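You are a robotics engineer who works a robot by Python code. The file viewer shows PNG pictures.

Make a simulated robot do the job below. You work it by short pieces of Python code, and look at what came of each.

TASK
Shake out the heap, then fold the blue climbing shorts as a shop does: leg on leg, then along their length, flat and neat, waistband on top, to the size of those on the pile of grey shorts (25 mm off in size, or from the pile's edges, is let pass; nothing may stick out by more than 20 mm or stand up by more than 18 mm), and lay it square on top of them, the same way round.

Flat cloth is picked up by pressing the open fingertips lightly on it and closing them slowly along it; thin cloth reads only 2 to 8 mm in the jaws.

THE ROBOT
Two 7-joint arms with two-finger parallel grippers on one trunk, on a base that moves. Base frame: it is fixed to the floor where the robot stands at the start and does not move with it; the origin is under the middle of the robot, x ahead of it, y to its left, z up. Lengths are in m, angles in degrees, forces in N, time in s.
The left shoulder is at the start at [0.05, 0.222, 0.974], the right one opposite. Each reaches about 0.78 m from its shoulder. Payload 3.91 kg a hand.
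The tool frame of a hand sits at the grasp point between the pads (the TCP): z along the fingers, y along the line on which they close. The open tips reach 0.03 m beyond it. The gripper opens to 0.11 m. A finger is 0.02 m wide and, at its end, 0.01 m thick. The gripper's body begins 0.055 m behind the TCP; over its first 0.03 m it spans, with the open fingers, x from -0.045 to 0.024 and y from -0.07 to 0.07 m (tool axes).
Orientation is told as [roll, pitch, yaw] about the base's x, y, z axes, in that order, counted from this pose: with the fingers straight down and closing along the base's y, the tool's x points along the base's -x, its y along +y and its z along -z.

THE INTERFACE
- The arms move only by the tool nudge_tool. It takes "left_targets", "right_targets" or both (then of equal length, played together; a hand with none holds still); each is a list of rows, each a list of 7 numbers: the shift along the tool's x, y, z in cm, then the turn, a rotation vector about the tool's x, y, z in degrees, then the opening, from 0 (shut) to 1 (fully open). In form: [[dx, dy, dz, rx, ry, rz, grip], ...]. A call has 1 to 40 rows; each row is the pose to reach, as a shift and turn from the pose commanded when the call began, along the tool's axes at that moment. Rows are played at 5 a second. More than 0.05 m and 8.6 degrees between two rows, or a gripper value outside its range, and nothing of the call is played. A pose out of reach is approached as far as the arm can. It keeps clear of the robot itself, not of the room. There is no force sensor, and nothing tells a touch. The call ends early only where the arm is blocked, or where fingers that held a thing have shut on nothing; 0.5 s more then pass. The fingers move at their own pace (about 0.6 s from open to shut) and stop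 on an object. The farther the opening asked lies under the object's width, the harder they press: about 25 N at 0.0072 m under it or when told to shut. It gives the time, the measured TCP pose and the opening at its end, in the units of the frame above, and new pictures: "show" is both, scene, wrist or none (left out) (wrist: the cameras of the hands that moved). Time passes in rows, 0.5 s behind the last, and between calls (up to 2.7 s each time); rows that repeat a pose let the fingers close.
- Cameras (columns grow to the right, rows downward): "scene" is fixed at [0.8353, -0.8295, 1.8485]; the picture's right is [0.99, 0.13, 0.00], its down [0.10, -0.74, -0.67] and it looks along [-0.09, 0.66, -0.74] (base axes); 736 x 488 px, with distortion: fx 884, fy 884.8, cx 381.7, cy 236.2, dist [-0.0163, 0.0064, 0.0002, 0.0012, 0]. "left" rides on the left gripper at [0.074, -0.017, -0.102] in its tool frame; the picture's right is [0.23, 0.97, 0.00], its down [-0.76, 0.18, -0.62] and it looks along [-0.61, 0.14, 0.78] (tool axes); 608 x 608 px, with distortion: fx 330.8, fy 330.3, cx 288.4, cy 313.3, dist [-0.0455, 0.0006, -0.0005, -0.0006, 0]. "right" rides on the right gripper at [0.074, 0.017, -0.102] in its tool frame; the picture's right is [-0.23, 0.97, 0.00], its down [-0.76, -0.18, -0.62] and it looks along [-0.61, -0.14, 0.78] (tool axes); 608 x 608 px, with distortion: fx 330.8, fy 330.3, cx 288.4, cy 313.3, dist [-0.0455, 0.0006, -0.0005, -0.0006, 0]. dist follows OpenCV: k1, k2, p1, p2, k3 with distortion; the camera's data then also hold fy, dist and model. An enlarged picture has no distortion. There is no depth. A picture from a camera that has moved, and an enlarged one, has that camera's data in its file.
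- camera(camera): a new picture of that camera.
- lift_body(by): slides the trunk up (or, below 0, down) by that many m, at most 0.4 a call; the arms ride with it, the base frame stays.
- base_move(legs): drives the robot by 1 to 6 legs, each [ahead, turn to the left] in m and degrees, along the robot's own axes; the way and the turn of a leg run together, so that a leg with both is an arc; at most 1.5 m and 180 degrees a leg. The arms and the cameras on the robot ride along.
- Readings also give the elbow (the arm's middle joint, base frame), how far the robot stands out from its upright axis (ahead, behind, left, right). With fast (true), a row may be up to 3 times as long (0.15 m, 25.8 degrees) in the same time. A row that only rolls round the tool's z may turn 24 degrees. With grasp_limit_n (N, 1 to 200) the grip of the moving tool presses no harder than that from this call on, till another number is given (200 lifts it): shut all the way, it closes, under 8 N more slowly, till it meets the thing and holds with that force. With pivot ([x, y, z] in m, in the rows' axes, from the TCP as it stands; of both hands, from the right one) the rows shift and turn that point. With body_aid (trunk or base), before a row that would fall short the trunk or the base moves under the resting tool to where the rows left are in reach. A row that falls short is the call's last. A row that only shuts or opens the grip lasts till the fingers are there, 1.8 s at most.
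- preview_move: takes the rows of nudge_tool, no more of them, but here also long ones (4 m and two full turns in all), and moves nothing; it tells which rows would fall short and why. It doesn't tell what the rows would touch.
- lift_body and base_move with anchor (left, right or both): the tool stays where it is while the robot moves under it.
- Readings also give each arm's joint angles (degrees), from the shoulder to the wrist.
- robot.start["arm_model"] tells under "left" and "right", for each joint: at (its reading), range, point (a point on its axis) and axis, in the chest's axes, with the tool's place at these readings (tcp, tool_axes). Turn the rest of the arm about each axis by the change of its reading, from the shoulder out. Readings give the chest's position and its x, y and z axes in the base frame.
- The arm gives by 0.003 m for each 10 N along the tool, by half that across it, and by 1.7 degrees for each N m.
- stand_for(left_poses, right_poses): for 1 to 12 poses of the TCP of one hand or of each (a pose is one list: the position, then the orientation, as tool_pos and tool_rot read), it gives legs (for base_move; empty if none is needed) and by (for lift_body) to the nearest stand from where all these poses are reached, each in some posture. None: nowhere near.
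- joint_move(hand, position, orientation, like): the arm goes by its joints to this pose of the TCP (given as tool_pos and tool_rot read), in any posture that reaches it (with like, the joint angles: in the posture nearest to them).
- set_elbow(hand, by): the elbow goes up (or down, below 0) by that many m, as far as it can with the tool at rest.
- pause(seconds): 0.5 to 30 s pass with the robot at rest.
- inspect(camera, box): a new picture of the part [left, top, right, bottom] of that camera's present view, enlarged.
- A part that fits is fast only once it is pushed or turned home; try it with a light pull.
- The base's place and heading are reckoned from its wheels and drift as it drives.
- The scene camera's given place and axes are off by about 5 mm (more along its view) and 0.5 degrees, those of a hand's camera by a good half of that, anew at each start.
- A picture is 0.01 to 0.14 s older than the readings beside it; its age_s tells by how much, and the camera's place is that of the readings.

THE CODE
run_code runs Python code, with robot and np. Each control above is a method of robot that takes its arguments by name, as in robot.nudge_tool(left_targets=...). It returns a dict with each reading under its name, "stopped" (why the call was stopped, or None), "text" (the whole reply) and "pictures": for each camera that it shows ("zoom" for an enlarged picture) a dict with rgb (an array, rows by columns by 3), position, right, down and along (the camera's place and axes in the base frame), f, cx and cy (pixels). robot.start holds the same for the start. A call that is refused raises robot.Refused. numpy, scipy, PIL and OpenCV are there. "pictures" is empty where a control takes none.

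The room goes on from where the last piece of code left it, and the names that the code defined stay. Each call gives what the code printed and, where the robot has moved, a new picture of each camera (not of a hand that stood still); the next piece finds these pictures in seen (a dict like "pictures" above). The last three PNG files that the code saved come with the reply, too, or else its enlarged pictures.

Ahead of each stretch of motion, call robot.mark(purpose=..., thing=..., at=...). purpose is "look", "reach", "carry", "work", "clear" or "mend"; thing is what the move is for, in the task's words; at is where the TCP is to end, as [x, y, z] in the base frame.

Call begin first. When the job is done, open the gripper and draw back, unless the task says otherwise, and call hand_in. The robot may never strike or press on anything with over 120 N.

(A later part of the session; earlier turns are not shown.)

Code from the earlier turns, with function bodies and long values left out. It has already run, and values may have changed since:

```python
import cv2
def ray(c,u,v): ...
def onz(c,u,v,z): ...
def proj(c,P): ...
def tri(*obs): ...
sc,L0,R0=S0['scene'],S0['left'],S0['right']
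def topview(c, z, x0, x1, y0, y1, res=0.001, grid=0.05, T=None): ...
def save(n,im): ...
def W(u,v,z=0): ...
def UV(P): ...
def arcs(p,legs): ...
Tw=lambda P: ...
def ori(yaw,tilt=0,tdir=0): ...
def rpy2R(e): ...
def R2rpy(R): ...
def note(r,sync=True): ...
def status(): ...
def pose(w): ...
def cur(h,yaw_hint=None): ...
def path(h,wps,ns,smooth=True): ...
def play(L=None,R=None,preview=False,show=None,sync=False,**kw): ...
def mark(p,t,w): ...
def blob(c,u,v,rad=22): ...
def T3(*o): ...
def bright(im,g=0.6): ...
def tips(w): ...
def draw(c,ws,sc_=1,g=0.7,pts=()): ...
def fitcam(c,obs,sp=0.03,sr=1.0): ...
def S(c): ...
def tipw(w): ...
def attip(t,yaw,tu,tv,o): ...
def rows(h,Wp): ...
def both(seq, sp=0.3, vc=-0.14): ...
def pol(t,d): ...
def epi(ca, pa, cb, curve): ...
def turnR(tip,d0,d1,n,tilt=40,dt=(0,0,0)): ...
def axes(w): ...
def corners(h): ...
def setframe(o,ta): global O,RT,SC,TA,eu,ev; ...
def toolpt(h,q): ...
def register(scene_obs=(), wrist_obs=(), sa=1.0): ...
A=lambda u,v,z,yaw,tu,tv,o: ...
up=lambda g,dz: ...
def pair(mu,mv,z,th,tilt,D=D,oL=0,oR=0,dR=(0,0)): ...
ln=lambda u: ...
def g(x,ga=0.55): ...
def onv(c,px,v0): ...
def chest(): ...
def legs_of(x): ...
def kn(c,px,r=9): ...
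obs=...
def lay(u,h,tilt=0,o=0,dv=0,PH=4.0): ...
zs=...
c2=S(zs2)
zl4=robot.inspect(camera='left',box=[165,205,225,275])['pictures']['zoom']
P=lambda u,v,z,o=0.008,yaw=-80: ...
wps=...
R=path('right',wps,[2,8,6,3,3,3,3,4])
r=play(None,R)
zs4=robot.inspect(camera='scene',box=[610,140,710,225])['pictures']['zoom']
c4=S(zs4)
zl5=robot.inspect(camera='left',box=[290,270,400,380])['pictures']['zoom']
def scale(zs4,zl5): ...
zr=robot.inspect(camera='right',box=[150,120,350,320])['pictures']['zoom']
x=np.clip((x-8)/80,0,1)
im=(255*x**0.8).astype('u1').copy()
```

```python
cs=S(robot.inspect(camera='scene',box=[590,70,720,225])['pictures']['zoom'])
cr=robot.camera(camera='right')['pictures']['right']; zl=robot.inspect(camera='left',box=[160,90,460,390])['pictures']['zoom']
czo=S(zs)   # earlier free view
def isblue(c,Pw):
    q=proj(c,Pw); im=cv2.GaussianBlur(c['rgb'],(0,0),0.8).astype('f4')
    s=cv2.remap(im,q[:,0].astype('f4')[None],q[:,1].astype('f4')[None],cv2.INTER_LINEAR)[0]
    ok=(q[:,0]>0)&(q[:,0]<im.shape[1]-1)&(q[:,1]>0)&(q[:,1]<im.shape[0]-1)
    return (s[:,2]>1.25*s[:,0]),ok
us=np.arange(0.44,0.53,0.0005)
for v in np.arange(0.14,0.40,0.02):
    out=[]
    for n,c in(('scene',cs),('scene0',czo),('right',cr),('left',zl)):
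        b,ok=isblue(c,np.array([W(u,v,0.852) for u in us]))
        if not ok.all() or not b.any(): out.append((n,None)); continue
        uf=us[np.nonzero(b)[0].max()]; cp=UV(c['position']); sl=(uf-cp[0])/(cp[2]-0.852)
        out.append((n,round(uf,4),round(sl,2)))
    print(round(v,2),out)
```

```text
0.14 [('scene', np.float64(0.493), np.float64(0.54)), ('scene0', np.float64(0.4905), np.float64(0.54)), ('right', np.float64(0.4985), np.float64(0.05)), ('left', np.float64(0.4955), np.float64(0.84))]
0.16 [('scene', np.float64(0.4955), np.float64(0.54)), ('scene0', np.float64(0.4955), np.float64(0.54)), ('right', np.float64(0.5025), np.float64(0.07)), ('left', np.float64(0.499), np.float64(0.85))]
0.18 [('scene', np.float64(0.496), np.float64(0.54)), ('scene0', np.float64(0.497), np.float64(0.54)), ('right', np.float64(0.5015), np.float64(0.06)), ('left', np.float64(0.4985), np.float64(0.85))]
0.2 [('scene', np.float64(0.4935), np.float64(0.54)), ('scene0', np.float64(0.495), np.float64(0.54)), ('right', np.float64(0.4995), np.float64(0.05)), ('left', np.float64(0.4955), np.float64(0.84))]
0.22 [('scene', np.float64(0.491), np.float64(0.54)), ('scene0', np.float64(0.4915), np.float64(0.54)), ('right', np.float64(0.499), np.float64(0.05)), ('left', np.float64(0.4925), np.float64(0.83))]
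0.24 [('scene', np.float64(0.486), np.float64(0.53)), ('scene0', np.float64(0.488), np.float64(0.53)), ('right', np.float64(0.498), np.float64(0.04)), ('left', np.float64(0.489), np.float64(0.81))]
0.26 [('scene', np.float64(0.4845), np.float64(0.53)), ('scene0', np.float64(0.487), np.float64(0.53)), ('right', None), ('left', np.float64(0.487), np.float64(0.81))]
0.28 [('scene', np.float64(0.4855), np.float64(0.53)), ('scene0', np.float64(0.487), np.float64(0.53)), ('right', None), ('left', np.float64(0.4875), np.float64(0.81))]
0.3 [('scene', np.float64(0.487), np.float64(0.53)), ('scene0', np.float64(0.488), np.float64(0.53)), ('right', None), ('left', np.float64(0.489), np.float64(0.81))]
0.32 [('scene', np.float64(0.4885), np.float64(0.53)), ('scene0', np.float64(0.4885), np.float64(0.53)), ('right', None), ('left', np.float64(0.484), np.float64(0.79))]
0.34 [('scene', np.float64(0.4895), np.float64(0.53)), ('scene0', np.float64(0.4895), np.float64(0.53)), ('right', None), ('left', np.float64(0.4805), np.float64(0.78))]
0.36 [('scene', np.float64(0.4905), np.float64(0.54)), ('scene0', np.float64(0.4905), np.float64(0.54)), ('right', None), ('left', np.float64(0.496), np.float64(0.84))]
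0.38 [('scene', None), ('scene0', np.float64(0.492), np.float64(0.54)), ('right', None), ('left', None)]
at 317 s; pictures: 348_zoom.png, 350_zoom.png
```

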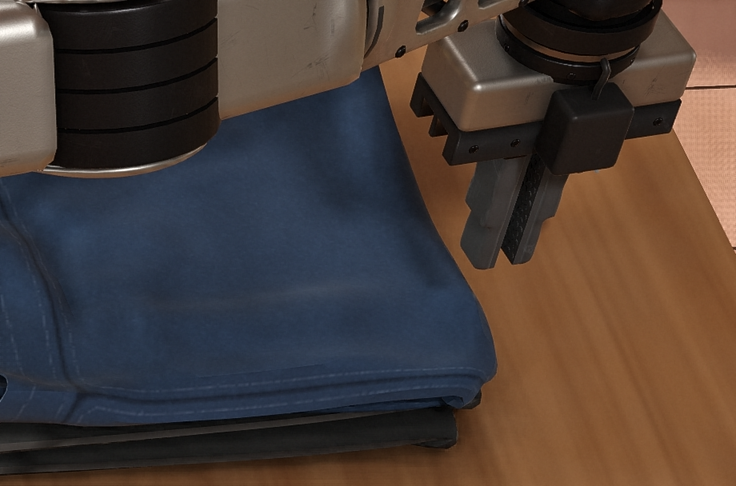

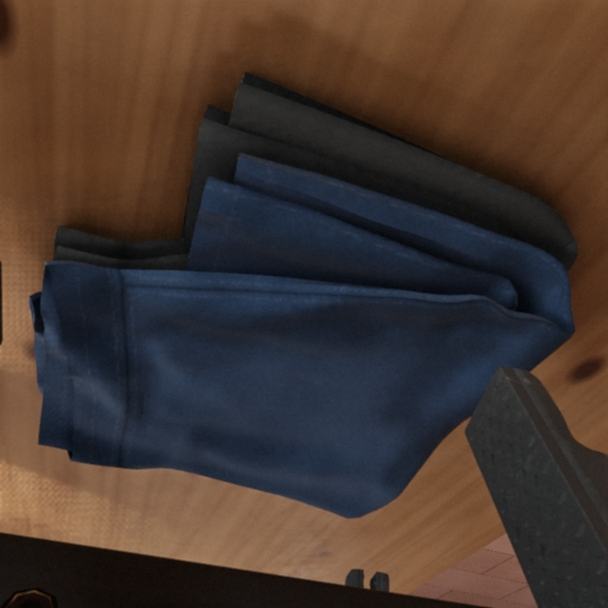

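```python
zw=robot.inspect(camera='scene',box=[480,140,590,232])['pictures']['zoom']; cw=S(zw)
save('/tmp/a.png',g(zw['rgb'],0.5))
# the same part of the start picture
M=np.array([[zw['f']/sc['f'],0,zw['cx']-sc['cx']*zw['f']/sc['f']],[0,zw['f']/sc['f'],zw['cy']-sc['cy']*zw['f']/sc['f']]])
save('/tmp/b.png',g(cv2.warpAffine(np.ascontiguousarray(sc['rgb']),M,(736,486),flags=cv2.INTER_CUBIC),0.5))
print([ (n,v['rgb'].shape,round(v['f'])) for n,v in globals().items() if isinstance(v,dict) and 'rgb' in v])
```

```text
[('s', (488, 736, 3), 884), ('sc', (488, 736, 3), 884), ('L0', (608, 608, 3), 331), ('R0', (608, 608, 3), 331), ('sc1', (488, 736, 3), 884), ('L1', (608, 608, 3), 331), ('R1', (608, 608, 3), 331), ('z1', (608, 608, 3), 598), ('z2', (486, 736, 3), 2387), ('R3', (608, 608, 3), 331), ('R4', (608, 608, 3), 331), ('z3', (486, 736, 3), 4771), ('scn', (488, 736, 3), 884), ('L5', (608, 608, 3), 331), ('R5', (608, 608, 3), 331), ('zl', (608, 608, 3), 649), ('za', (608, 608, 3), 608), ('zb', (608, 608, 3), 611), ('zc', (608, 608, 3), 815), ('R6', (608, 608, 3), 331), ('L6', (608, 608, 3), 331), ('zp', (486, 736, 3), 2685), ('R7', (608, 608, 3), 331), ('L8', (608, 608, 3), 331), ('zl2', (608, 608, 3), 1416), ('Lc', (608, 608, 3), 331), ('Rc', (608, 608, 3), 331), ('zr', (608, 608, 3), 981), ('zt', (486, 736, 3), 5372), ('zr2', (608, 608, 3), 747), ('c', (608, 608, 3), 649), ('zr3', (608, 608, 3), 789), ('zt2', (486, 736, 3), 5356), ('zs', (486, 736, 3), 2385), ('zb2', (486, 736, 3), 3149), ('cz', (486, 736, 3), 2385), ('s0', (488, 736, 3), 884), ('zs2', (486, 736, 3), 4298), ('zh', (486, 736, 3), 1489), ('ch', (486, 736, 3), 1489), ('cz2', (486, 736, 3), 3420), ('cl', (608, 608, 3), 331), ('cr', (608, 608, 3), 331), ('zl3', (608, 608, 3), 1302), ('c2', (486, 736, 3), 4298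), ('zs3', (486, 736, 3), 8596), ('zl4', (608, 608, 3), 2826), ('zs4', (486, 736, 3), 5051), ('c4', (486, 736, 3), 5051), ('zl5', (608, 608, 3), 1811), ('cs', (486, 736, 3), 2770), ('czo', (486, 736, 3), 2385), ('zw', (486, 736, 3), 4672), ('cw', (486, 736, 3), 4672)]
at 317 s; pictures: a.png, b.png
```

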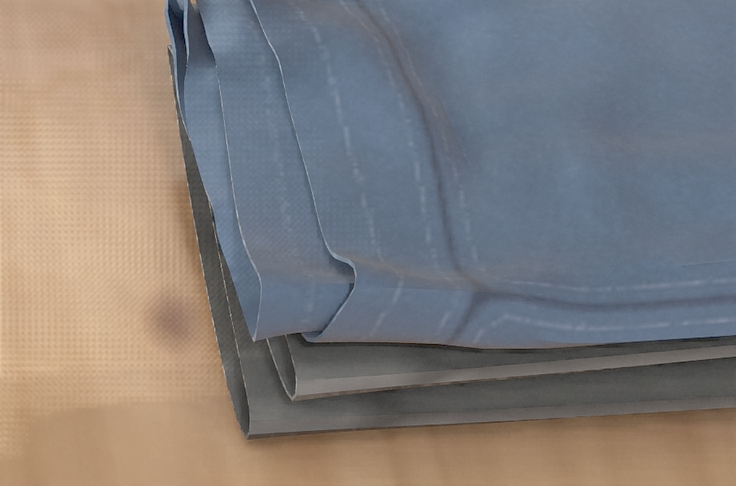

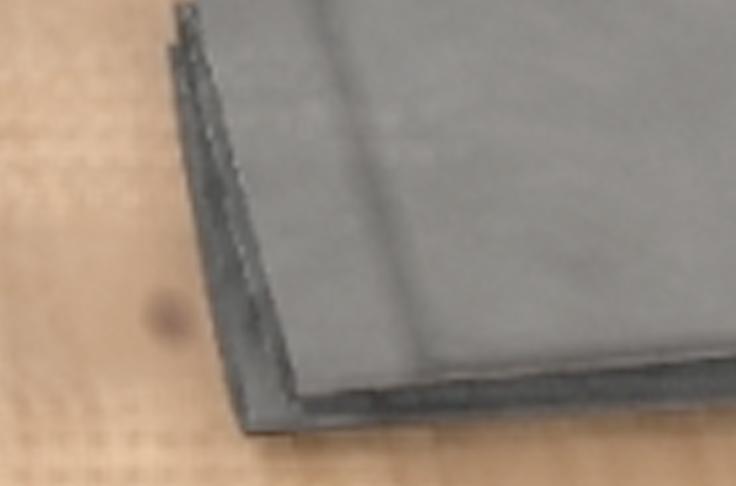

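```python
cl=robot.camera(camera='left')['pictures']['left']; s0=S(sc)
for n,ps,pl,r_ in[('a',(473,106),(156,95),20),('b',(385,157),(15,161),12),('d',(698,137),(453,270),12)]:
    P_,e=T3((s0,*kn(sc,ps)),(cl,*kn(cl,pl,r_))); print(n,P_.round(4),e)
zl2=robot.inspect(camera='left',box=[165,265,245,345])['pictures']['zoom']
im=g(zl2['rgb'],0.5).copy()
for px,col in[((355,265),(255,255,0)),((259,277),(0,255,0)),((470,285),(255,0,255)),((256,341),(255,0,0))]:
    for z in np.arange(0.83,0.871,0.005):
        q=proj(zl2,onz(cw,*px,z))[0].astype(int); cv2.circle(im,tuple(q),2,col,-1); cv2.putText(im,'%.3f'%z,(int(q[0])+4,int(q[1])+3),0,0.33,col,1)
save('/tmp/a.png',im)
```

```text
a [0.185  0.4076 0.8001] [0.001, 0.001]
b [0.0201 0.2834 0.8018] [0.0012, 0.0012]
d [0.5713 0.3087 0.8013] [0.0003, 0.0003]
at 317 s; pictures: a.png
```

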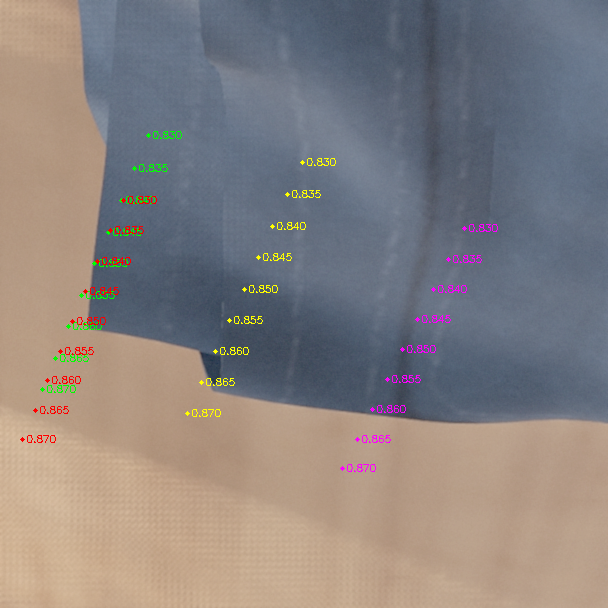

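```python
P_,e=T3((s0,501.5,134.5),(zl4,232,30)); print('grey waist L',P_.round(3),e)
Q=lambda u,v,z,o=0.014: A(u,v,z,-84,0,0,o)
wps=[Q(0.44,0.147,0.915),Q(0.29,0.135,0.905),Q(0.243,0.133,0.882),Q(0.243,0.130,0.855),Q(0.243,0.127,0.832),Q(0.243,0.127,0.832)]
R=path('right',wps,[2,5,4,3,4,5])
r=play(None,R,preview=True)
if 'every row is in reach' in r['text']:
    mark('work','blue climbing shorts',wps[-1])
    r=play(None,R)
    zw=robot.inspect(camera='scene',box=[480,140,590,232])['pictures']['zoom']; save('/tmp/a.png',g(zw['rgb'],0.5))
    zl2=robot.inspect(camera='left',box=[150,220,290,360])['pictures']['zoom']; save('/tmp/b.png',g(zl2['rgb'],0.5))
```

```text
grey waist L [0.221 0.305 0.824] [0.0003, 0.0003]
right 23 rows, max step 0.035 m 2.6 deg
every row is in reach
right 23 rows, max step 0.035 m 2.6 deg
left uvz [0.309  0.49   1.0312] rot [-1.3, -21.9, -78.1] open 0.11 j [100.3, 58.1, -91.0, 92.3, 114.6, -86.3, -55.5] elb [0.0518 0.6852 1.167 ]
right uvz [0.2425 0.128  0.8671] rot [0.5, 0.3, -76.4] open 0.0138 j [105.2, 29.6, -123.6, 116.0, -89.2, 60.8, -9.0] elb [ 0.208 -0.124  1.195]
stopped None clock 322.0 chest [-0.1316  0.2036  1.1361]
at 322 s; pictures: scene, right, a.png, b.png
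```

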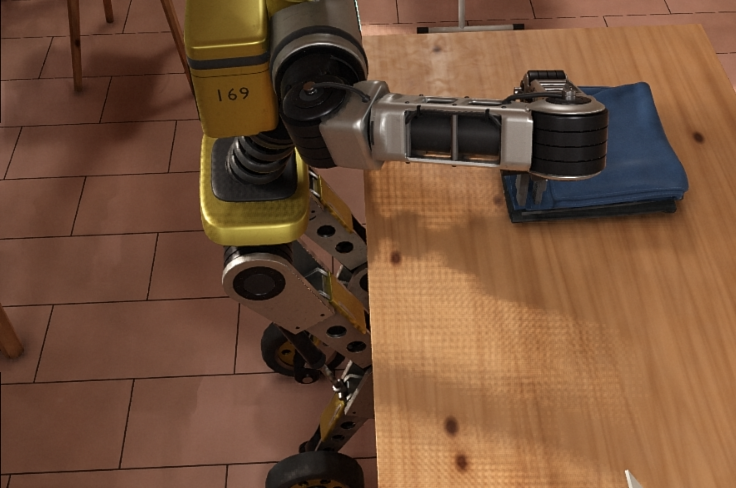

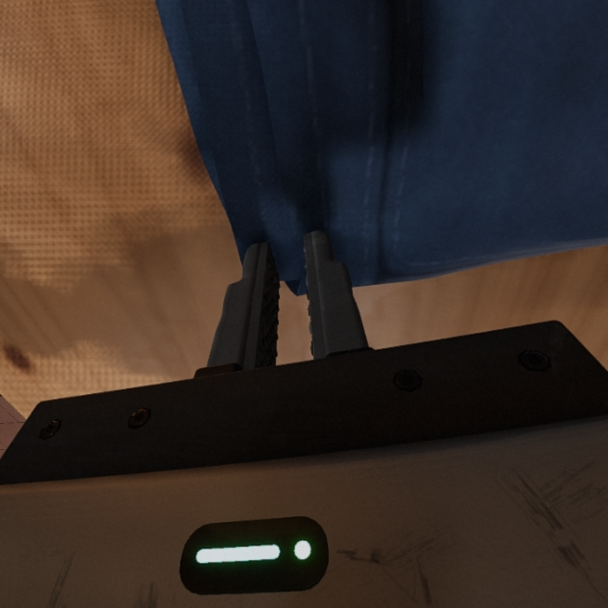

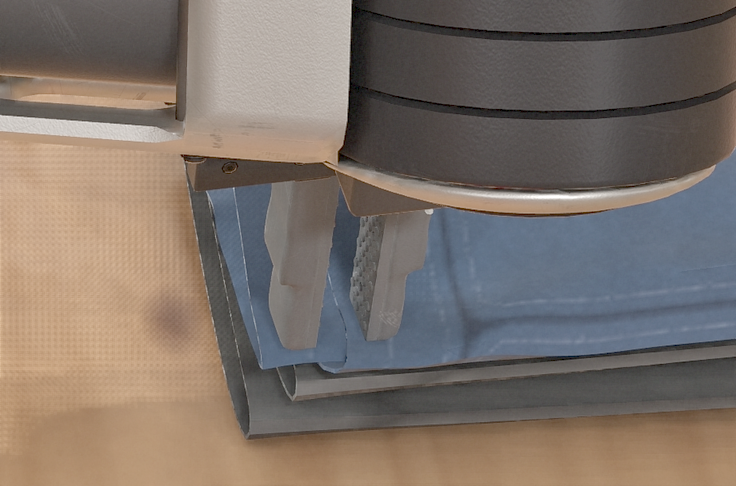

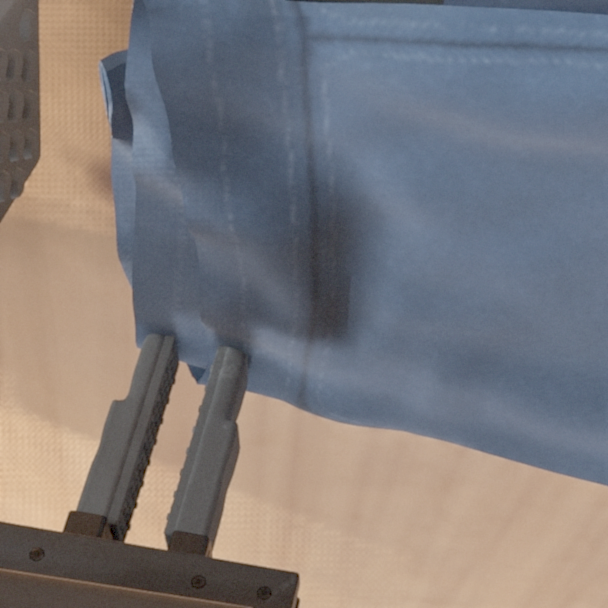

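```python
wps=[Q(0.243,0.127,0.86),Q(0.245,0.122,0.905)]
R=path('right',wps,[4,4])
mark('clear','blue climbing shorts',wps[-1])
r=play(None,R)
zw=robot.inspect(camera='scene',box=[480,140,590,232])['pictures']['zoom']; cw=S(zw); save('/tmp/b.png',g(zw['rgb'],0.5))
zl2=robot.inspect(camera='left',box=[165,265,245,345])['pictures']['zoom']
def rule(zl2):
    im=g(zl2['rgb'],0.5).copy()
    for u,col in((0.215,(0,255,0)),(0.245,(255,255,0)),(0.29,(255,0,255))):
        for z in np.arange(0.83,0.871,0.005):
            q=proj(zl2,W(u,0.13,z))[0].astype(int); cv2.circle(im,tuple(q),2,col,-1); cv2.putText(im,'%.3f'%z,(int(q[0])+4,int(q[1])+3),0,0.33,col,1)
    return im
save('/tmp/a.png',rule(zl2))
```

```text
right 8 rows, max step 0.013 m 0.0 deg
left uvz [0.3098 0.4898 1.0311] rot [-1.4, -21.9, -78.1] open 0.11 j [100.4, 58.1, -90.9, 92.2, 114.6, -86.3, -55.4] elb [0.0517 0.6842 1.167 ]
right uvz [0.2445 0.1218 0.9348] rot [0.1, 0.2, -76.4] open 0.014 j [112.6, 33.7, -117.8, 118.2, -79.7, 68.4, -13.4] elb [ 0.1902 -0.1439  1.226 ]
stopped None clock 324.0 chest [-0.1307  0.2035  1.1361]
at 324 s; pictures: scene, right, b.png, a.png
```

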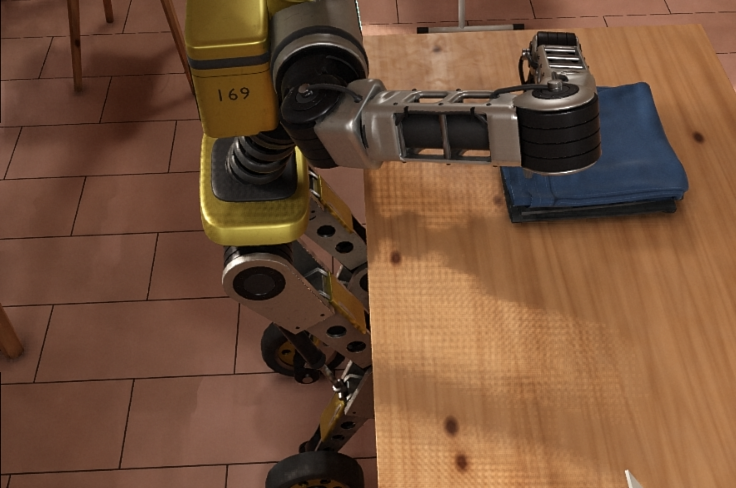

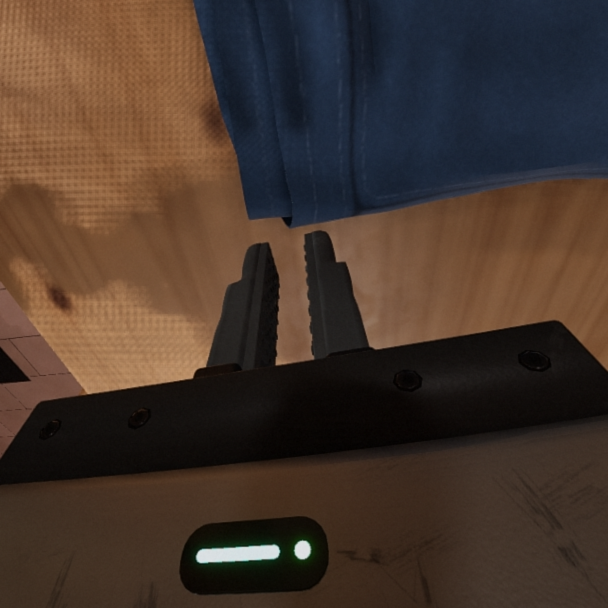

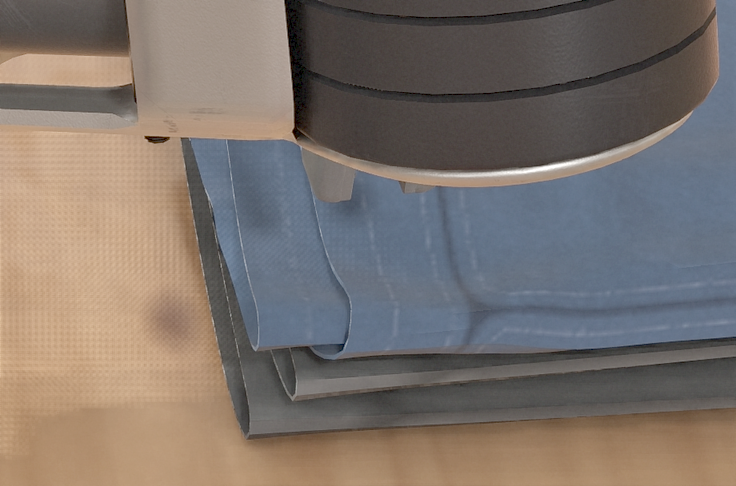

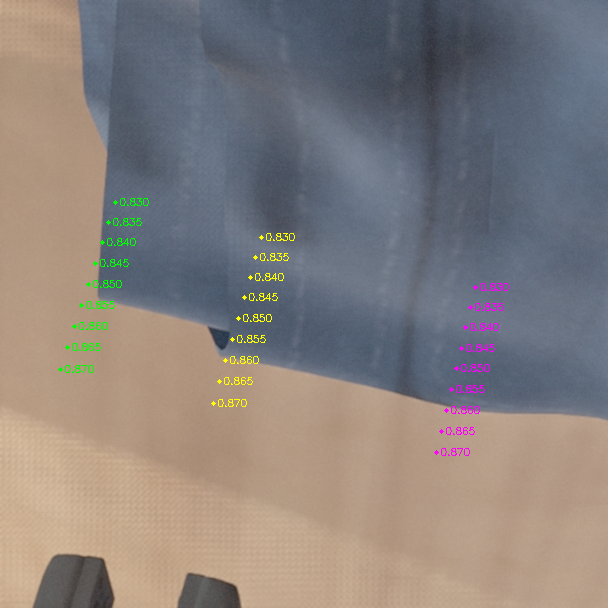

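```python
poly=np.array([(185,105),(205,170),(215,260),(240,350),(250,430),(270,480),(280,600)],float)
for px in [(185,95),(205,130),(222,172),(238,205),(248,255)]:
    best=None
    for z in np.arange(0.83,0.875,0.0005):
        Pw=onz(c2,*px,z); q=proj(zl4,Pw)[0]
        if not(105<=q[1]<=600): continue
        d=abs(q[0]-np.interp(q[1],poly[:,1],poly[:,0]))
        if best is None or d<best[0]: best=(round(d,1),UV(Pw).round(3),q.round())
    print(px,best)
zl=robot.inspect(camera='left',box=[160,90,460,390])['pictures']['zoom']
x=zl['rgb'].astype(float); save('/tmp/a.png',(255*np.clip((x-8)/100,0,1)**0.9).astype('u1'))
zr=robot.inspect(camera='right',box=[170,0,470,300])['pictures']['zoom']
x=zr['rgb'].astype(float); save('/tmp/b.png',(255*np.clip((x-8)/90,0,1)**0.9).astype('u1'))
```

```text
(185, 95) (np.float64(0.8), array([0.226, 0.288, 0.85 ]), array([221., 278.]))
(205, 130) (np.float64(0.3), array([0.23 , 0.268, 0.851]), array([245., 390.]))
(222, 172) (np.float64(0.0), array([0.233, 0.248, 0.85 ]), array([267., 473.]))
(238, 205) (np.float64(0.4), array([0.236, 0.229, 0.852]), array([277., 563.]))
(248, 255) (np.float64(14.6), array([0.237, 0.211, 0.845]), array([294., 598.]))
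at 324 s; pictures: a.png, b.png
```

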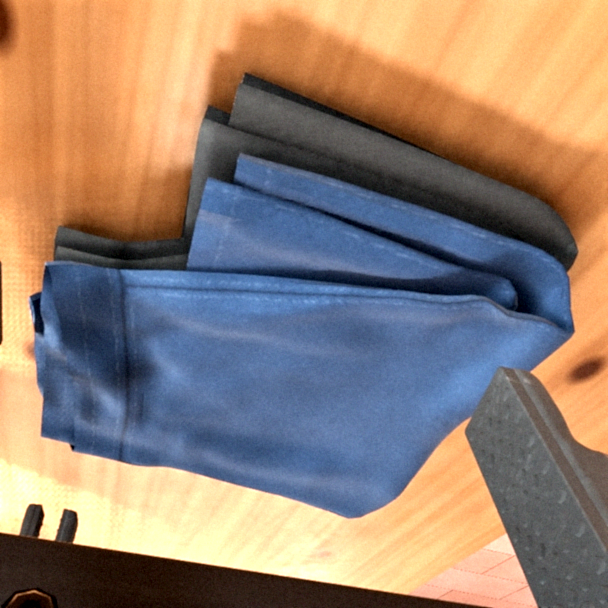

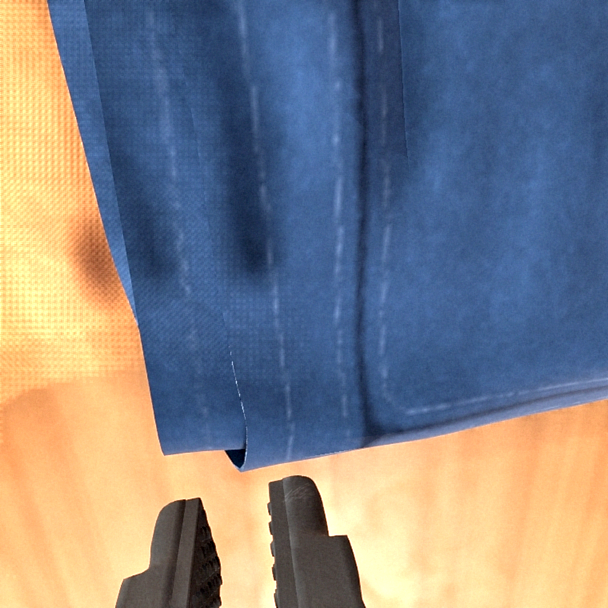

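```python
c293=obs[0][0]
def crop(c,x,y,r=25,k=8,ga=0.6):
    M=np.array([[k,0,-(x-r)*k],[0,k,-(y-r)*k]],float); return g(cv2.warpAffine(np.ascontiguousarray(c['rgb']),M,(2*r*k,2*r*k),flags=cv2.INTER_CUBIC),ga).copy()
ims=[]
for ps,pl in[((638,92),(479,156)),((683,197),(384,320))]:
    P_,e=T3((s0,*ps),(c293,*pl)); print(P_.round(4),e)
    a=crop(sc,*ps); b=crop(c293,*pl)
    for im in(a,b): cv2.circle(im,(200,200),3,(255,255,0),-1)
    ims.append(np.hstack([a,b]))
save('/tmp/a.png',np.vstack(ims))
# blue fold, left end
zs5=robot.inspect(camera='scene',box=[600,62,680,128])['pictures']['zoom']; zl3=robot.inspect(camera='left',box=[380,180,470,270])['pictures']['zoom']
c5=S(zs5); im=g(zl3['rgb'],0.5).copy(); save('/tmp/b.png',g(zs5['rgb'],0.55)); save('/tmp/c.png',im)
```

```text
[0.4819 0.4058 0.8258] [0.0012, 0.0012]
[0.49   0.1357 0.8308] [0.0005, 0.0005]
at 324 s; pictures: a.png, b.png, c.png
```

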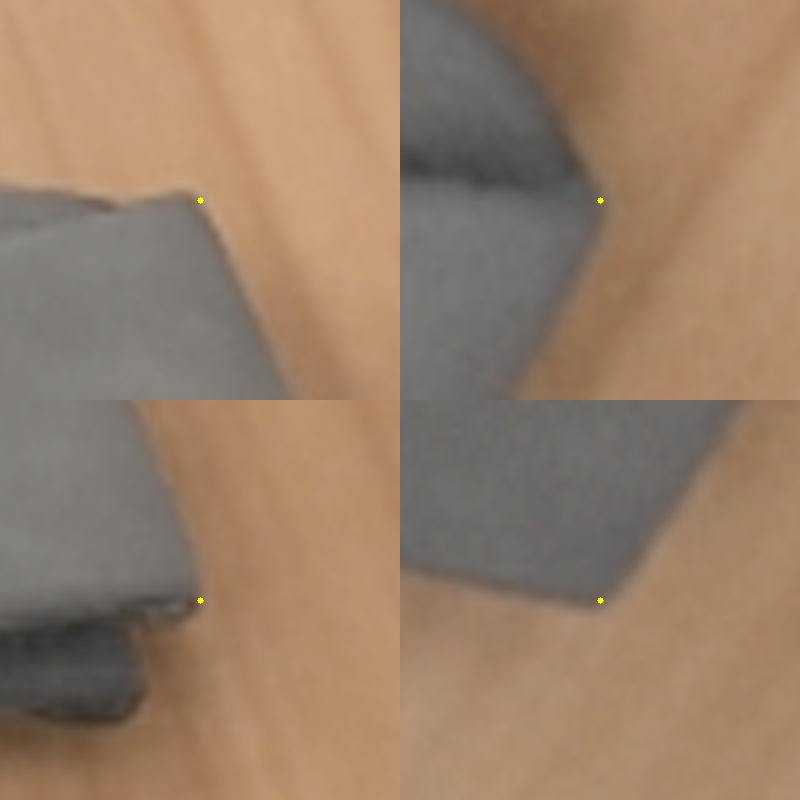

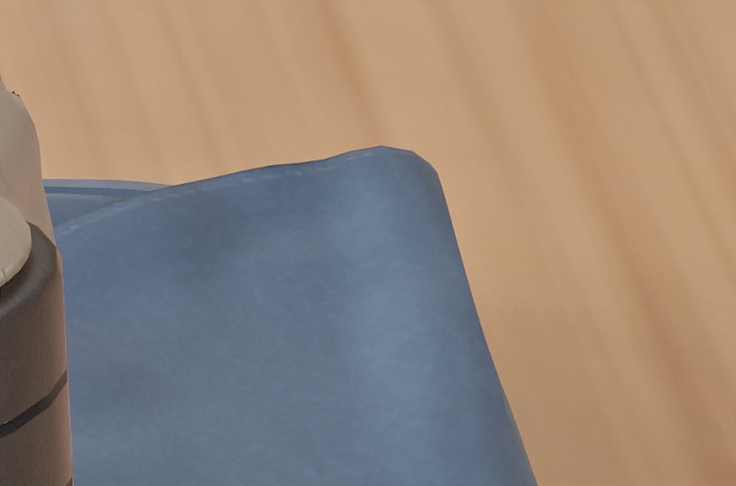

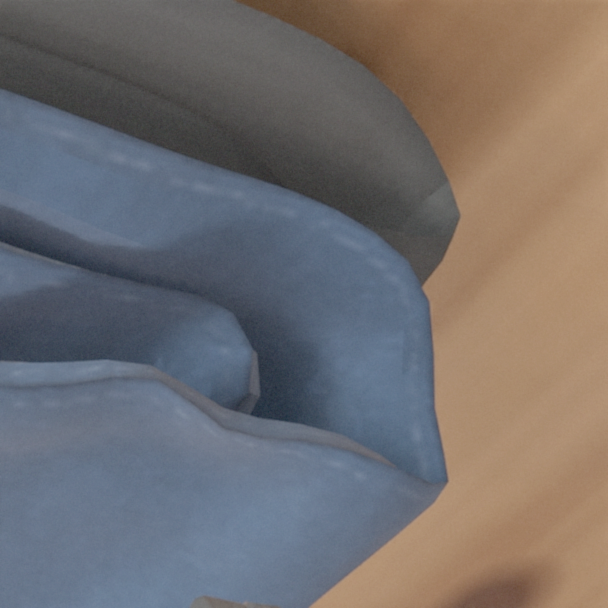

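```python
P_,e=T3((c5,385,147),(zl3,335,436)); print('L top',P_.round(3),e)
QL=lambda u,v,z,o=0.008: A(u,v,z,-86,0,0,o)
wl_=[A(0.41,0.42,0.94,-86,0,-9,0.05),QL(0.473,0.387,0.89),QL(0.474,0.387,0.862),QL(0.474,0.387,0.834),QL(0.474,0.387,0.834),QL(0.474,0.387,0.862),QL(0.474,0.388,0.89)]
wr_=[Q(0.38,0.13,0.91,0.012),Q(0.474,0.139,0.89,0.008),Q(0.476,0.139,0.862,0.008),Q(0.476,0.139,0.838,0.008),Q(0.476,0.139,0.838,0.008),Q(0.476,0.139,0.862,0.008),Q(0.478,0.139,0.89,0.008)]
ns=[6,6,3,5,8,4,2]
L=path('left',wl_,ns); R=path('right',wr_,ns)
r=play(L,R,preview=True)
if 'every row is in reach' in r['text']:
    mark('work','blue climbing shorts',wl_[3])
    r=play(L[:28],R[:28])
    zs4=robot.inspect(camera='scene',box=[610,140,710,225])['pictures']['zoom']; save('/tmp/c.png',g(zs4['rgb'],0.55))
```

```text
L top [0.475 0.388 0.861] [0.0045, 0.0045]
left 34 rows, max step 0.026 m 2.5 deg
right 34 rows, max step 0.026 m 0.0 deg
every row is in reach
left 28 rows, max step 0.026 m 2.5 deg
right 28 rows, max step 0.026 m 0.0 deg
left uvz [0.4741 0.3872 0.8674] rot [-0.1, -0.1, -78.6] open 0.0081 j [83.9, 2.8, -99.1, 23.9, 96.3, -80.7, -69.7] elb [0.1963 0.4484 1.102 ]
right uvz [0.4763 0.139  0.87  ] rot [0.1, 0.2, -76.4] open 0.0085 j [89.5, 6.8, -112.7, 38.9, -72.0, 75.3, -61.5] elb [ 0.2356 -0.0056  1.126 ]
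stopped None clock 329.6 chest [-0.1314  0.2035  1.1362]
at 330 s; pictures: scene, right, left, c.png
```

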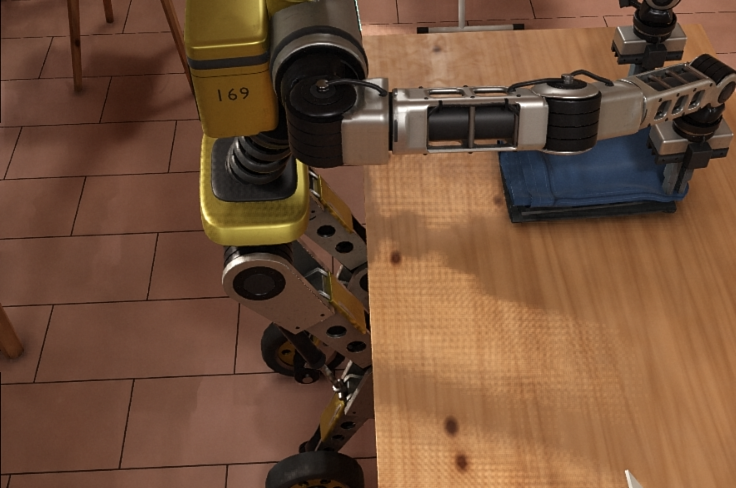

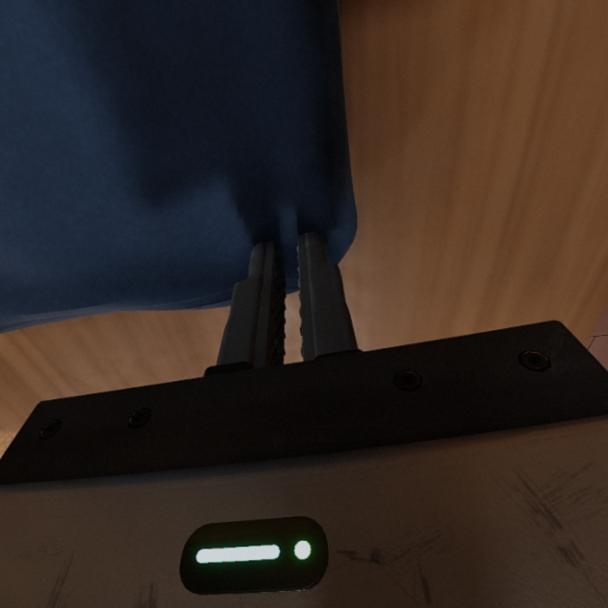

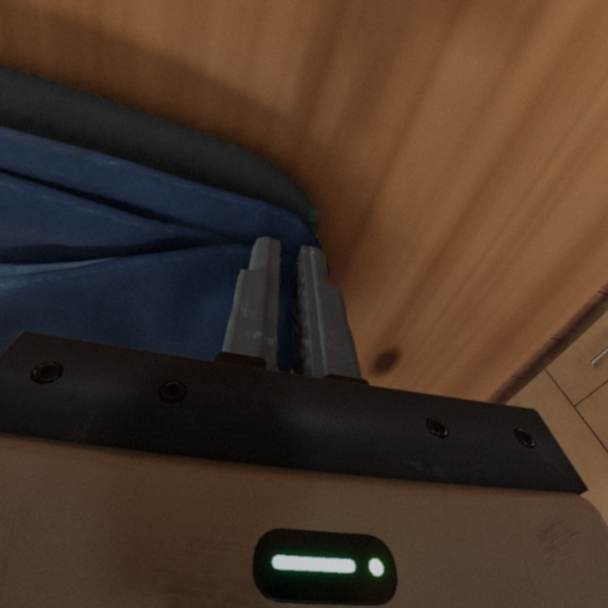

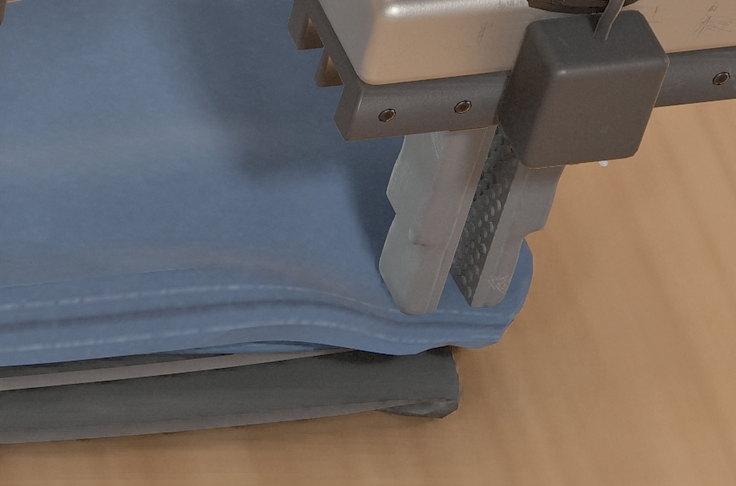

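```python
wl=[0.31,0.49,1.03,-86,0,-22,0.11]; wr=[0.23,-0.24,0.965,-80,5,0,0.11]
L=path('left',[QL(0.474,0.387,0.86),QL(0.472,0.389,0.895,0.012),[0.42,0.42,0.985,-86,0,-7,0.06],wl],[5,3,5,9])
R=path('right',[Q(0.476,0.139,0.862,0.008),Q(0.475,0.135,0.895,0.012),[0.42,0.03,0.96,-83,2,0,0.06],wr],[5,3,5,9])
r=play(L,R,preview=True)
if 'every row is in reach' in r['text']:
    mark('clear','blue climbing shorts',wr)
    r=play(L,R)
    zs4=robot.inspect(camera='scene',box=[610,140,710,225])['pictures']['zoom']
    zl5=robot.inspect(camera='left',box=[290,270,400,380])['pictures']['zoom']
    scale(zs4,zl5)
    zl=robot.inspect(camera='left',box=[160,90,460,390])['pictures']['zoom']; save('/tmp/a.png',g(zl['rgb'],0.55))
```

```text
left 22 rows, max step 0.020 m 1.9 deg
right 22 rows, max step 0.044 m 0.6 deg
every row is in reach
left 22 rows, max step 0.020 m 1.9 deg
right 22 rows, max step 0.044 m 0.6 deg
left uvz [0.31   0.4897 1.0314] rot [-1.9, -21.7, -77.9] open 0.11 j [100.7, 57.8, -91.2, 91.8, 115.0, -86.9, -55.4] elb [0.0527 0.684  1.167 ]
right uvz [ 0.2296 -0.2396  0.9647] rot [4.9, -1.0, -72.5] open 0.11 j [127.8, 100.8, -118.9, 113.1, -94.5, 95.5, -81.7] elb [-0.0626 -0.3104  1.104 ]
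stopped None clock 335.0 chest [-0.1306  0.2035  1.1347]
at 335 s; pictures: scene, right, left, c.png, b.png, a.png
```

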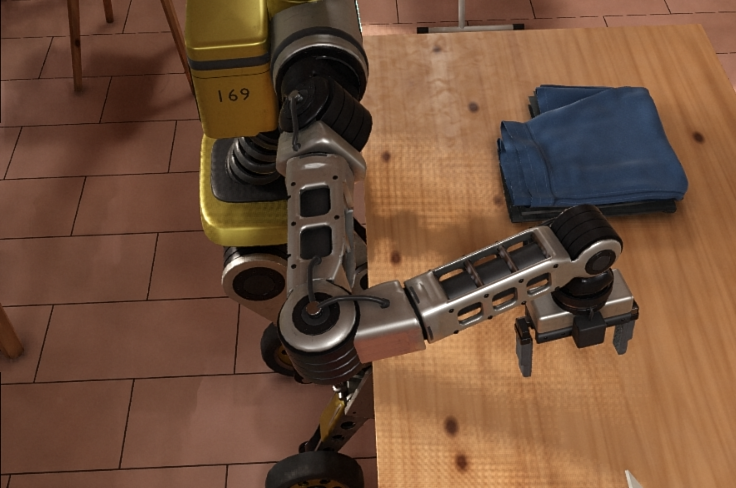

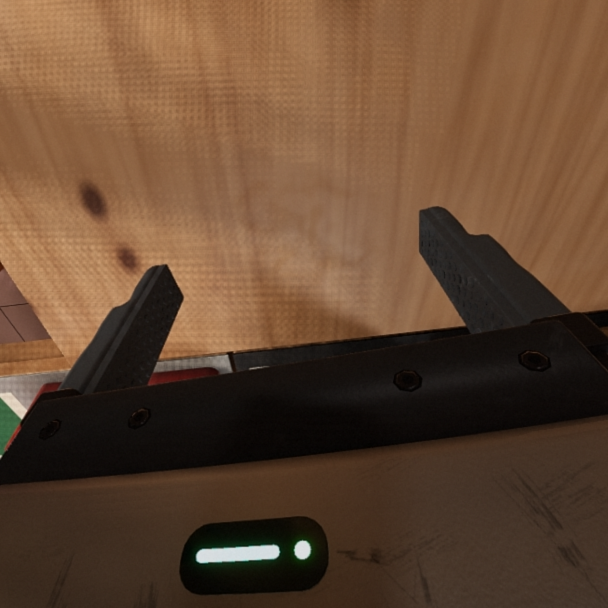

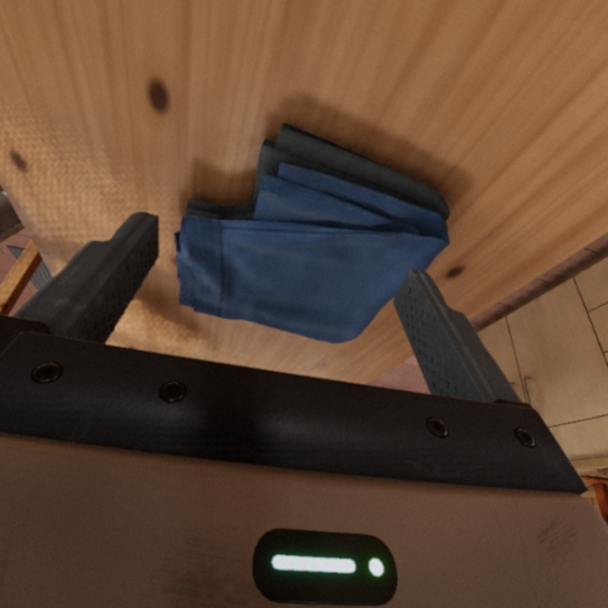

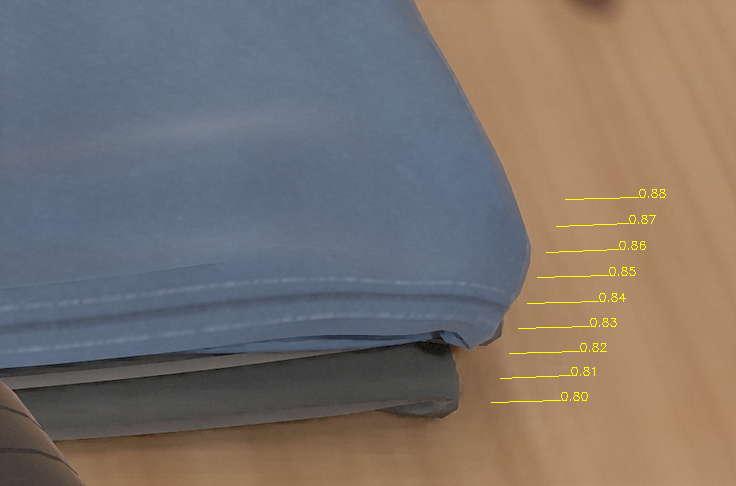

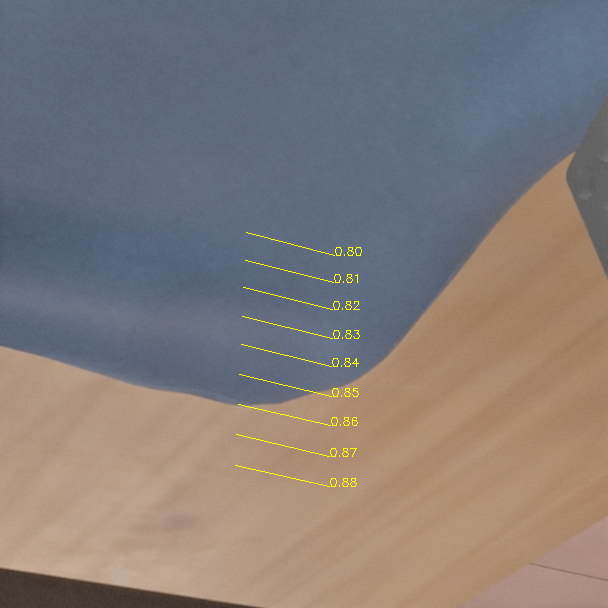

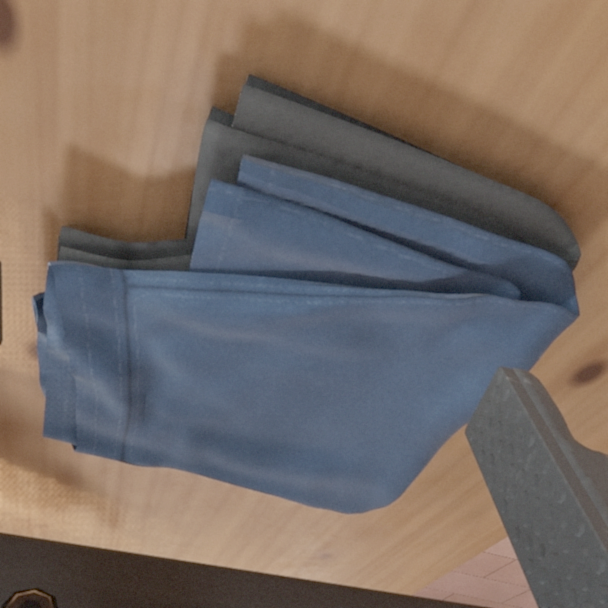

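```python
zs=robot.inspect(camera='scene',box=[470,60,720,240])['pictures']['zoom']; cz=S(zs)
save('/tmp/s.png',g(zs['rgb'],0.65))
t0=topview(cz,0.845,0.17,0.55,0.05,0.47,res=0.0007,T=Tw); t1=topview(zl,0.845,0.17,0.55,0.05,0.47,res=0.0007,T=Tw); t2=topview(S(sc),0.829,0.17,0.55,0.05,0.47,res=0.0007,T=Tw)
save('/tmp/t.png',np.hstack([g(t0,0.7),g(t1,0.6),g(t2,0.7)]))
def mask(t): 
    t=cv2.GaussianBlur(t,(0,0),1).astype(float); return t[...,2]>1.3*t[...,0]
m=mask(topview(cz,0.845,0.17,0.55,0.05,0.47,res=0.0007,grid=0,T=Tw))
n_,lab=cv2.connectedComponents(m.astype('u1')); m=lab==lab[270,300]
yy,xx=np.nonzero(m); U=0.55-yy*0.0007; V=0.47-xx*0.0007
G=np.array([(0.224,0.112),(0.220,0.305),(0.287,0.41),(0.482,0.405),(0.492,0.135)])
for th in(0,2.4,4.9):
    c_,s_=np.cos(np.radians(th)),np.sin(np.radians(th))
    a=U*c_+V*s_; b=-U*s_+V*c_; ga=G@[c_,s_]; gb=G@[-s_,c_]
    print(th,'blue',np.round([a.min(),a.max(),b.min(),b.max(),np.ptp(a),np.ptp(b)],3),'grey',np.round([ga.min(),ga.max(),gb.min(),gb.max(),np.ptp(ga),np.ptp(gb)],3))
```

```text
0 blue [0.204 0.498 0.109 0.41  0.294 0.301] grey [0.22  0.492 0.112 0.41  0.272 0.298]
2.4 blue [0.213 0.507 0.096 0.397 0.295 0.3  ] grey [0.228 0.499 0.103 0.398 0.27  0.295]
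4.9 blue [0.22  0.522 0.076 0.382 0.302 0.306] grey [0.233 0.515 0.092 0.384 0.282 0.292]
at 335 s; pictures: s.png, t.png
```

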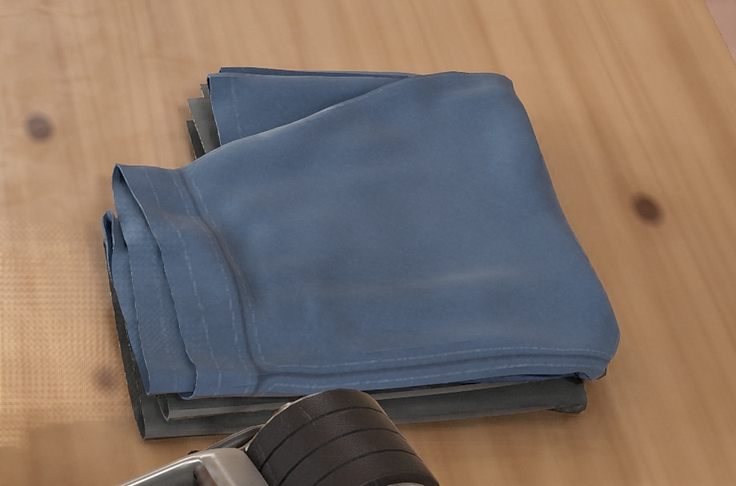

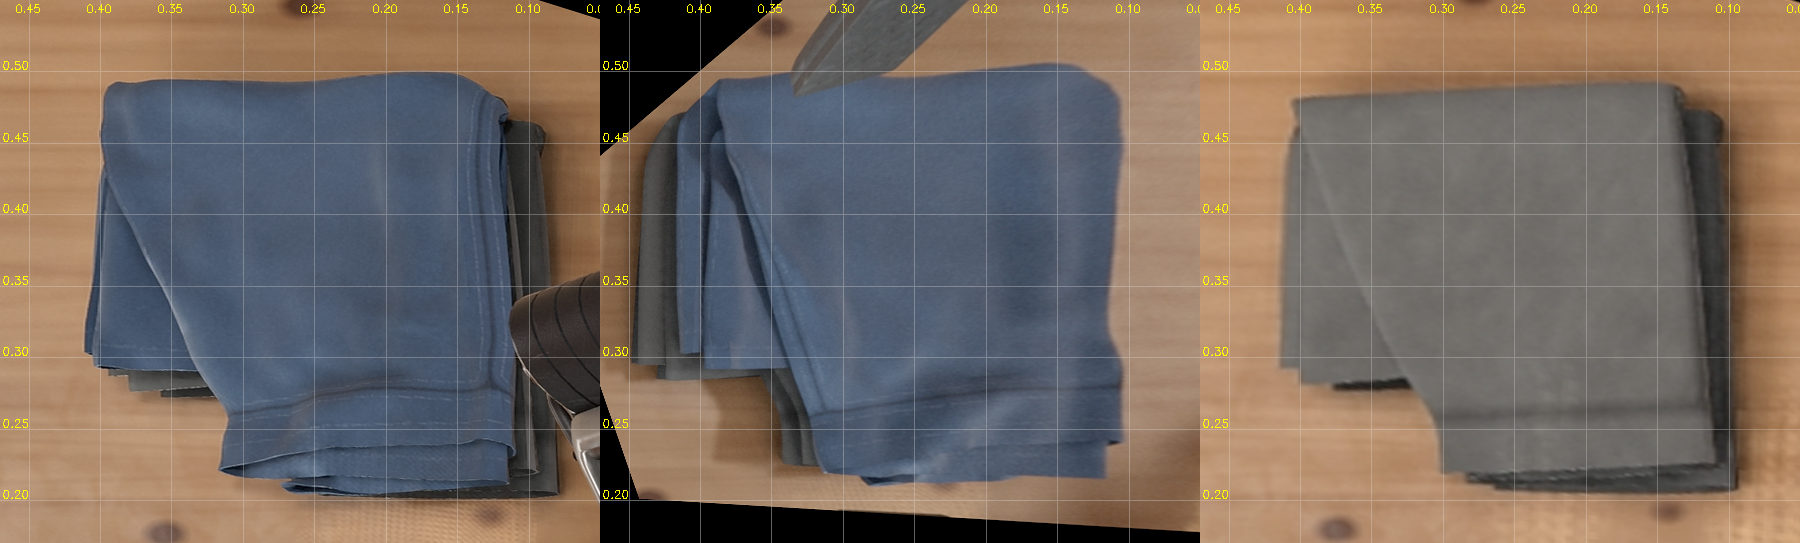

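Request:
hand_in()

```text
Handed in.
```

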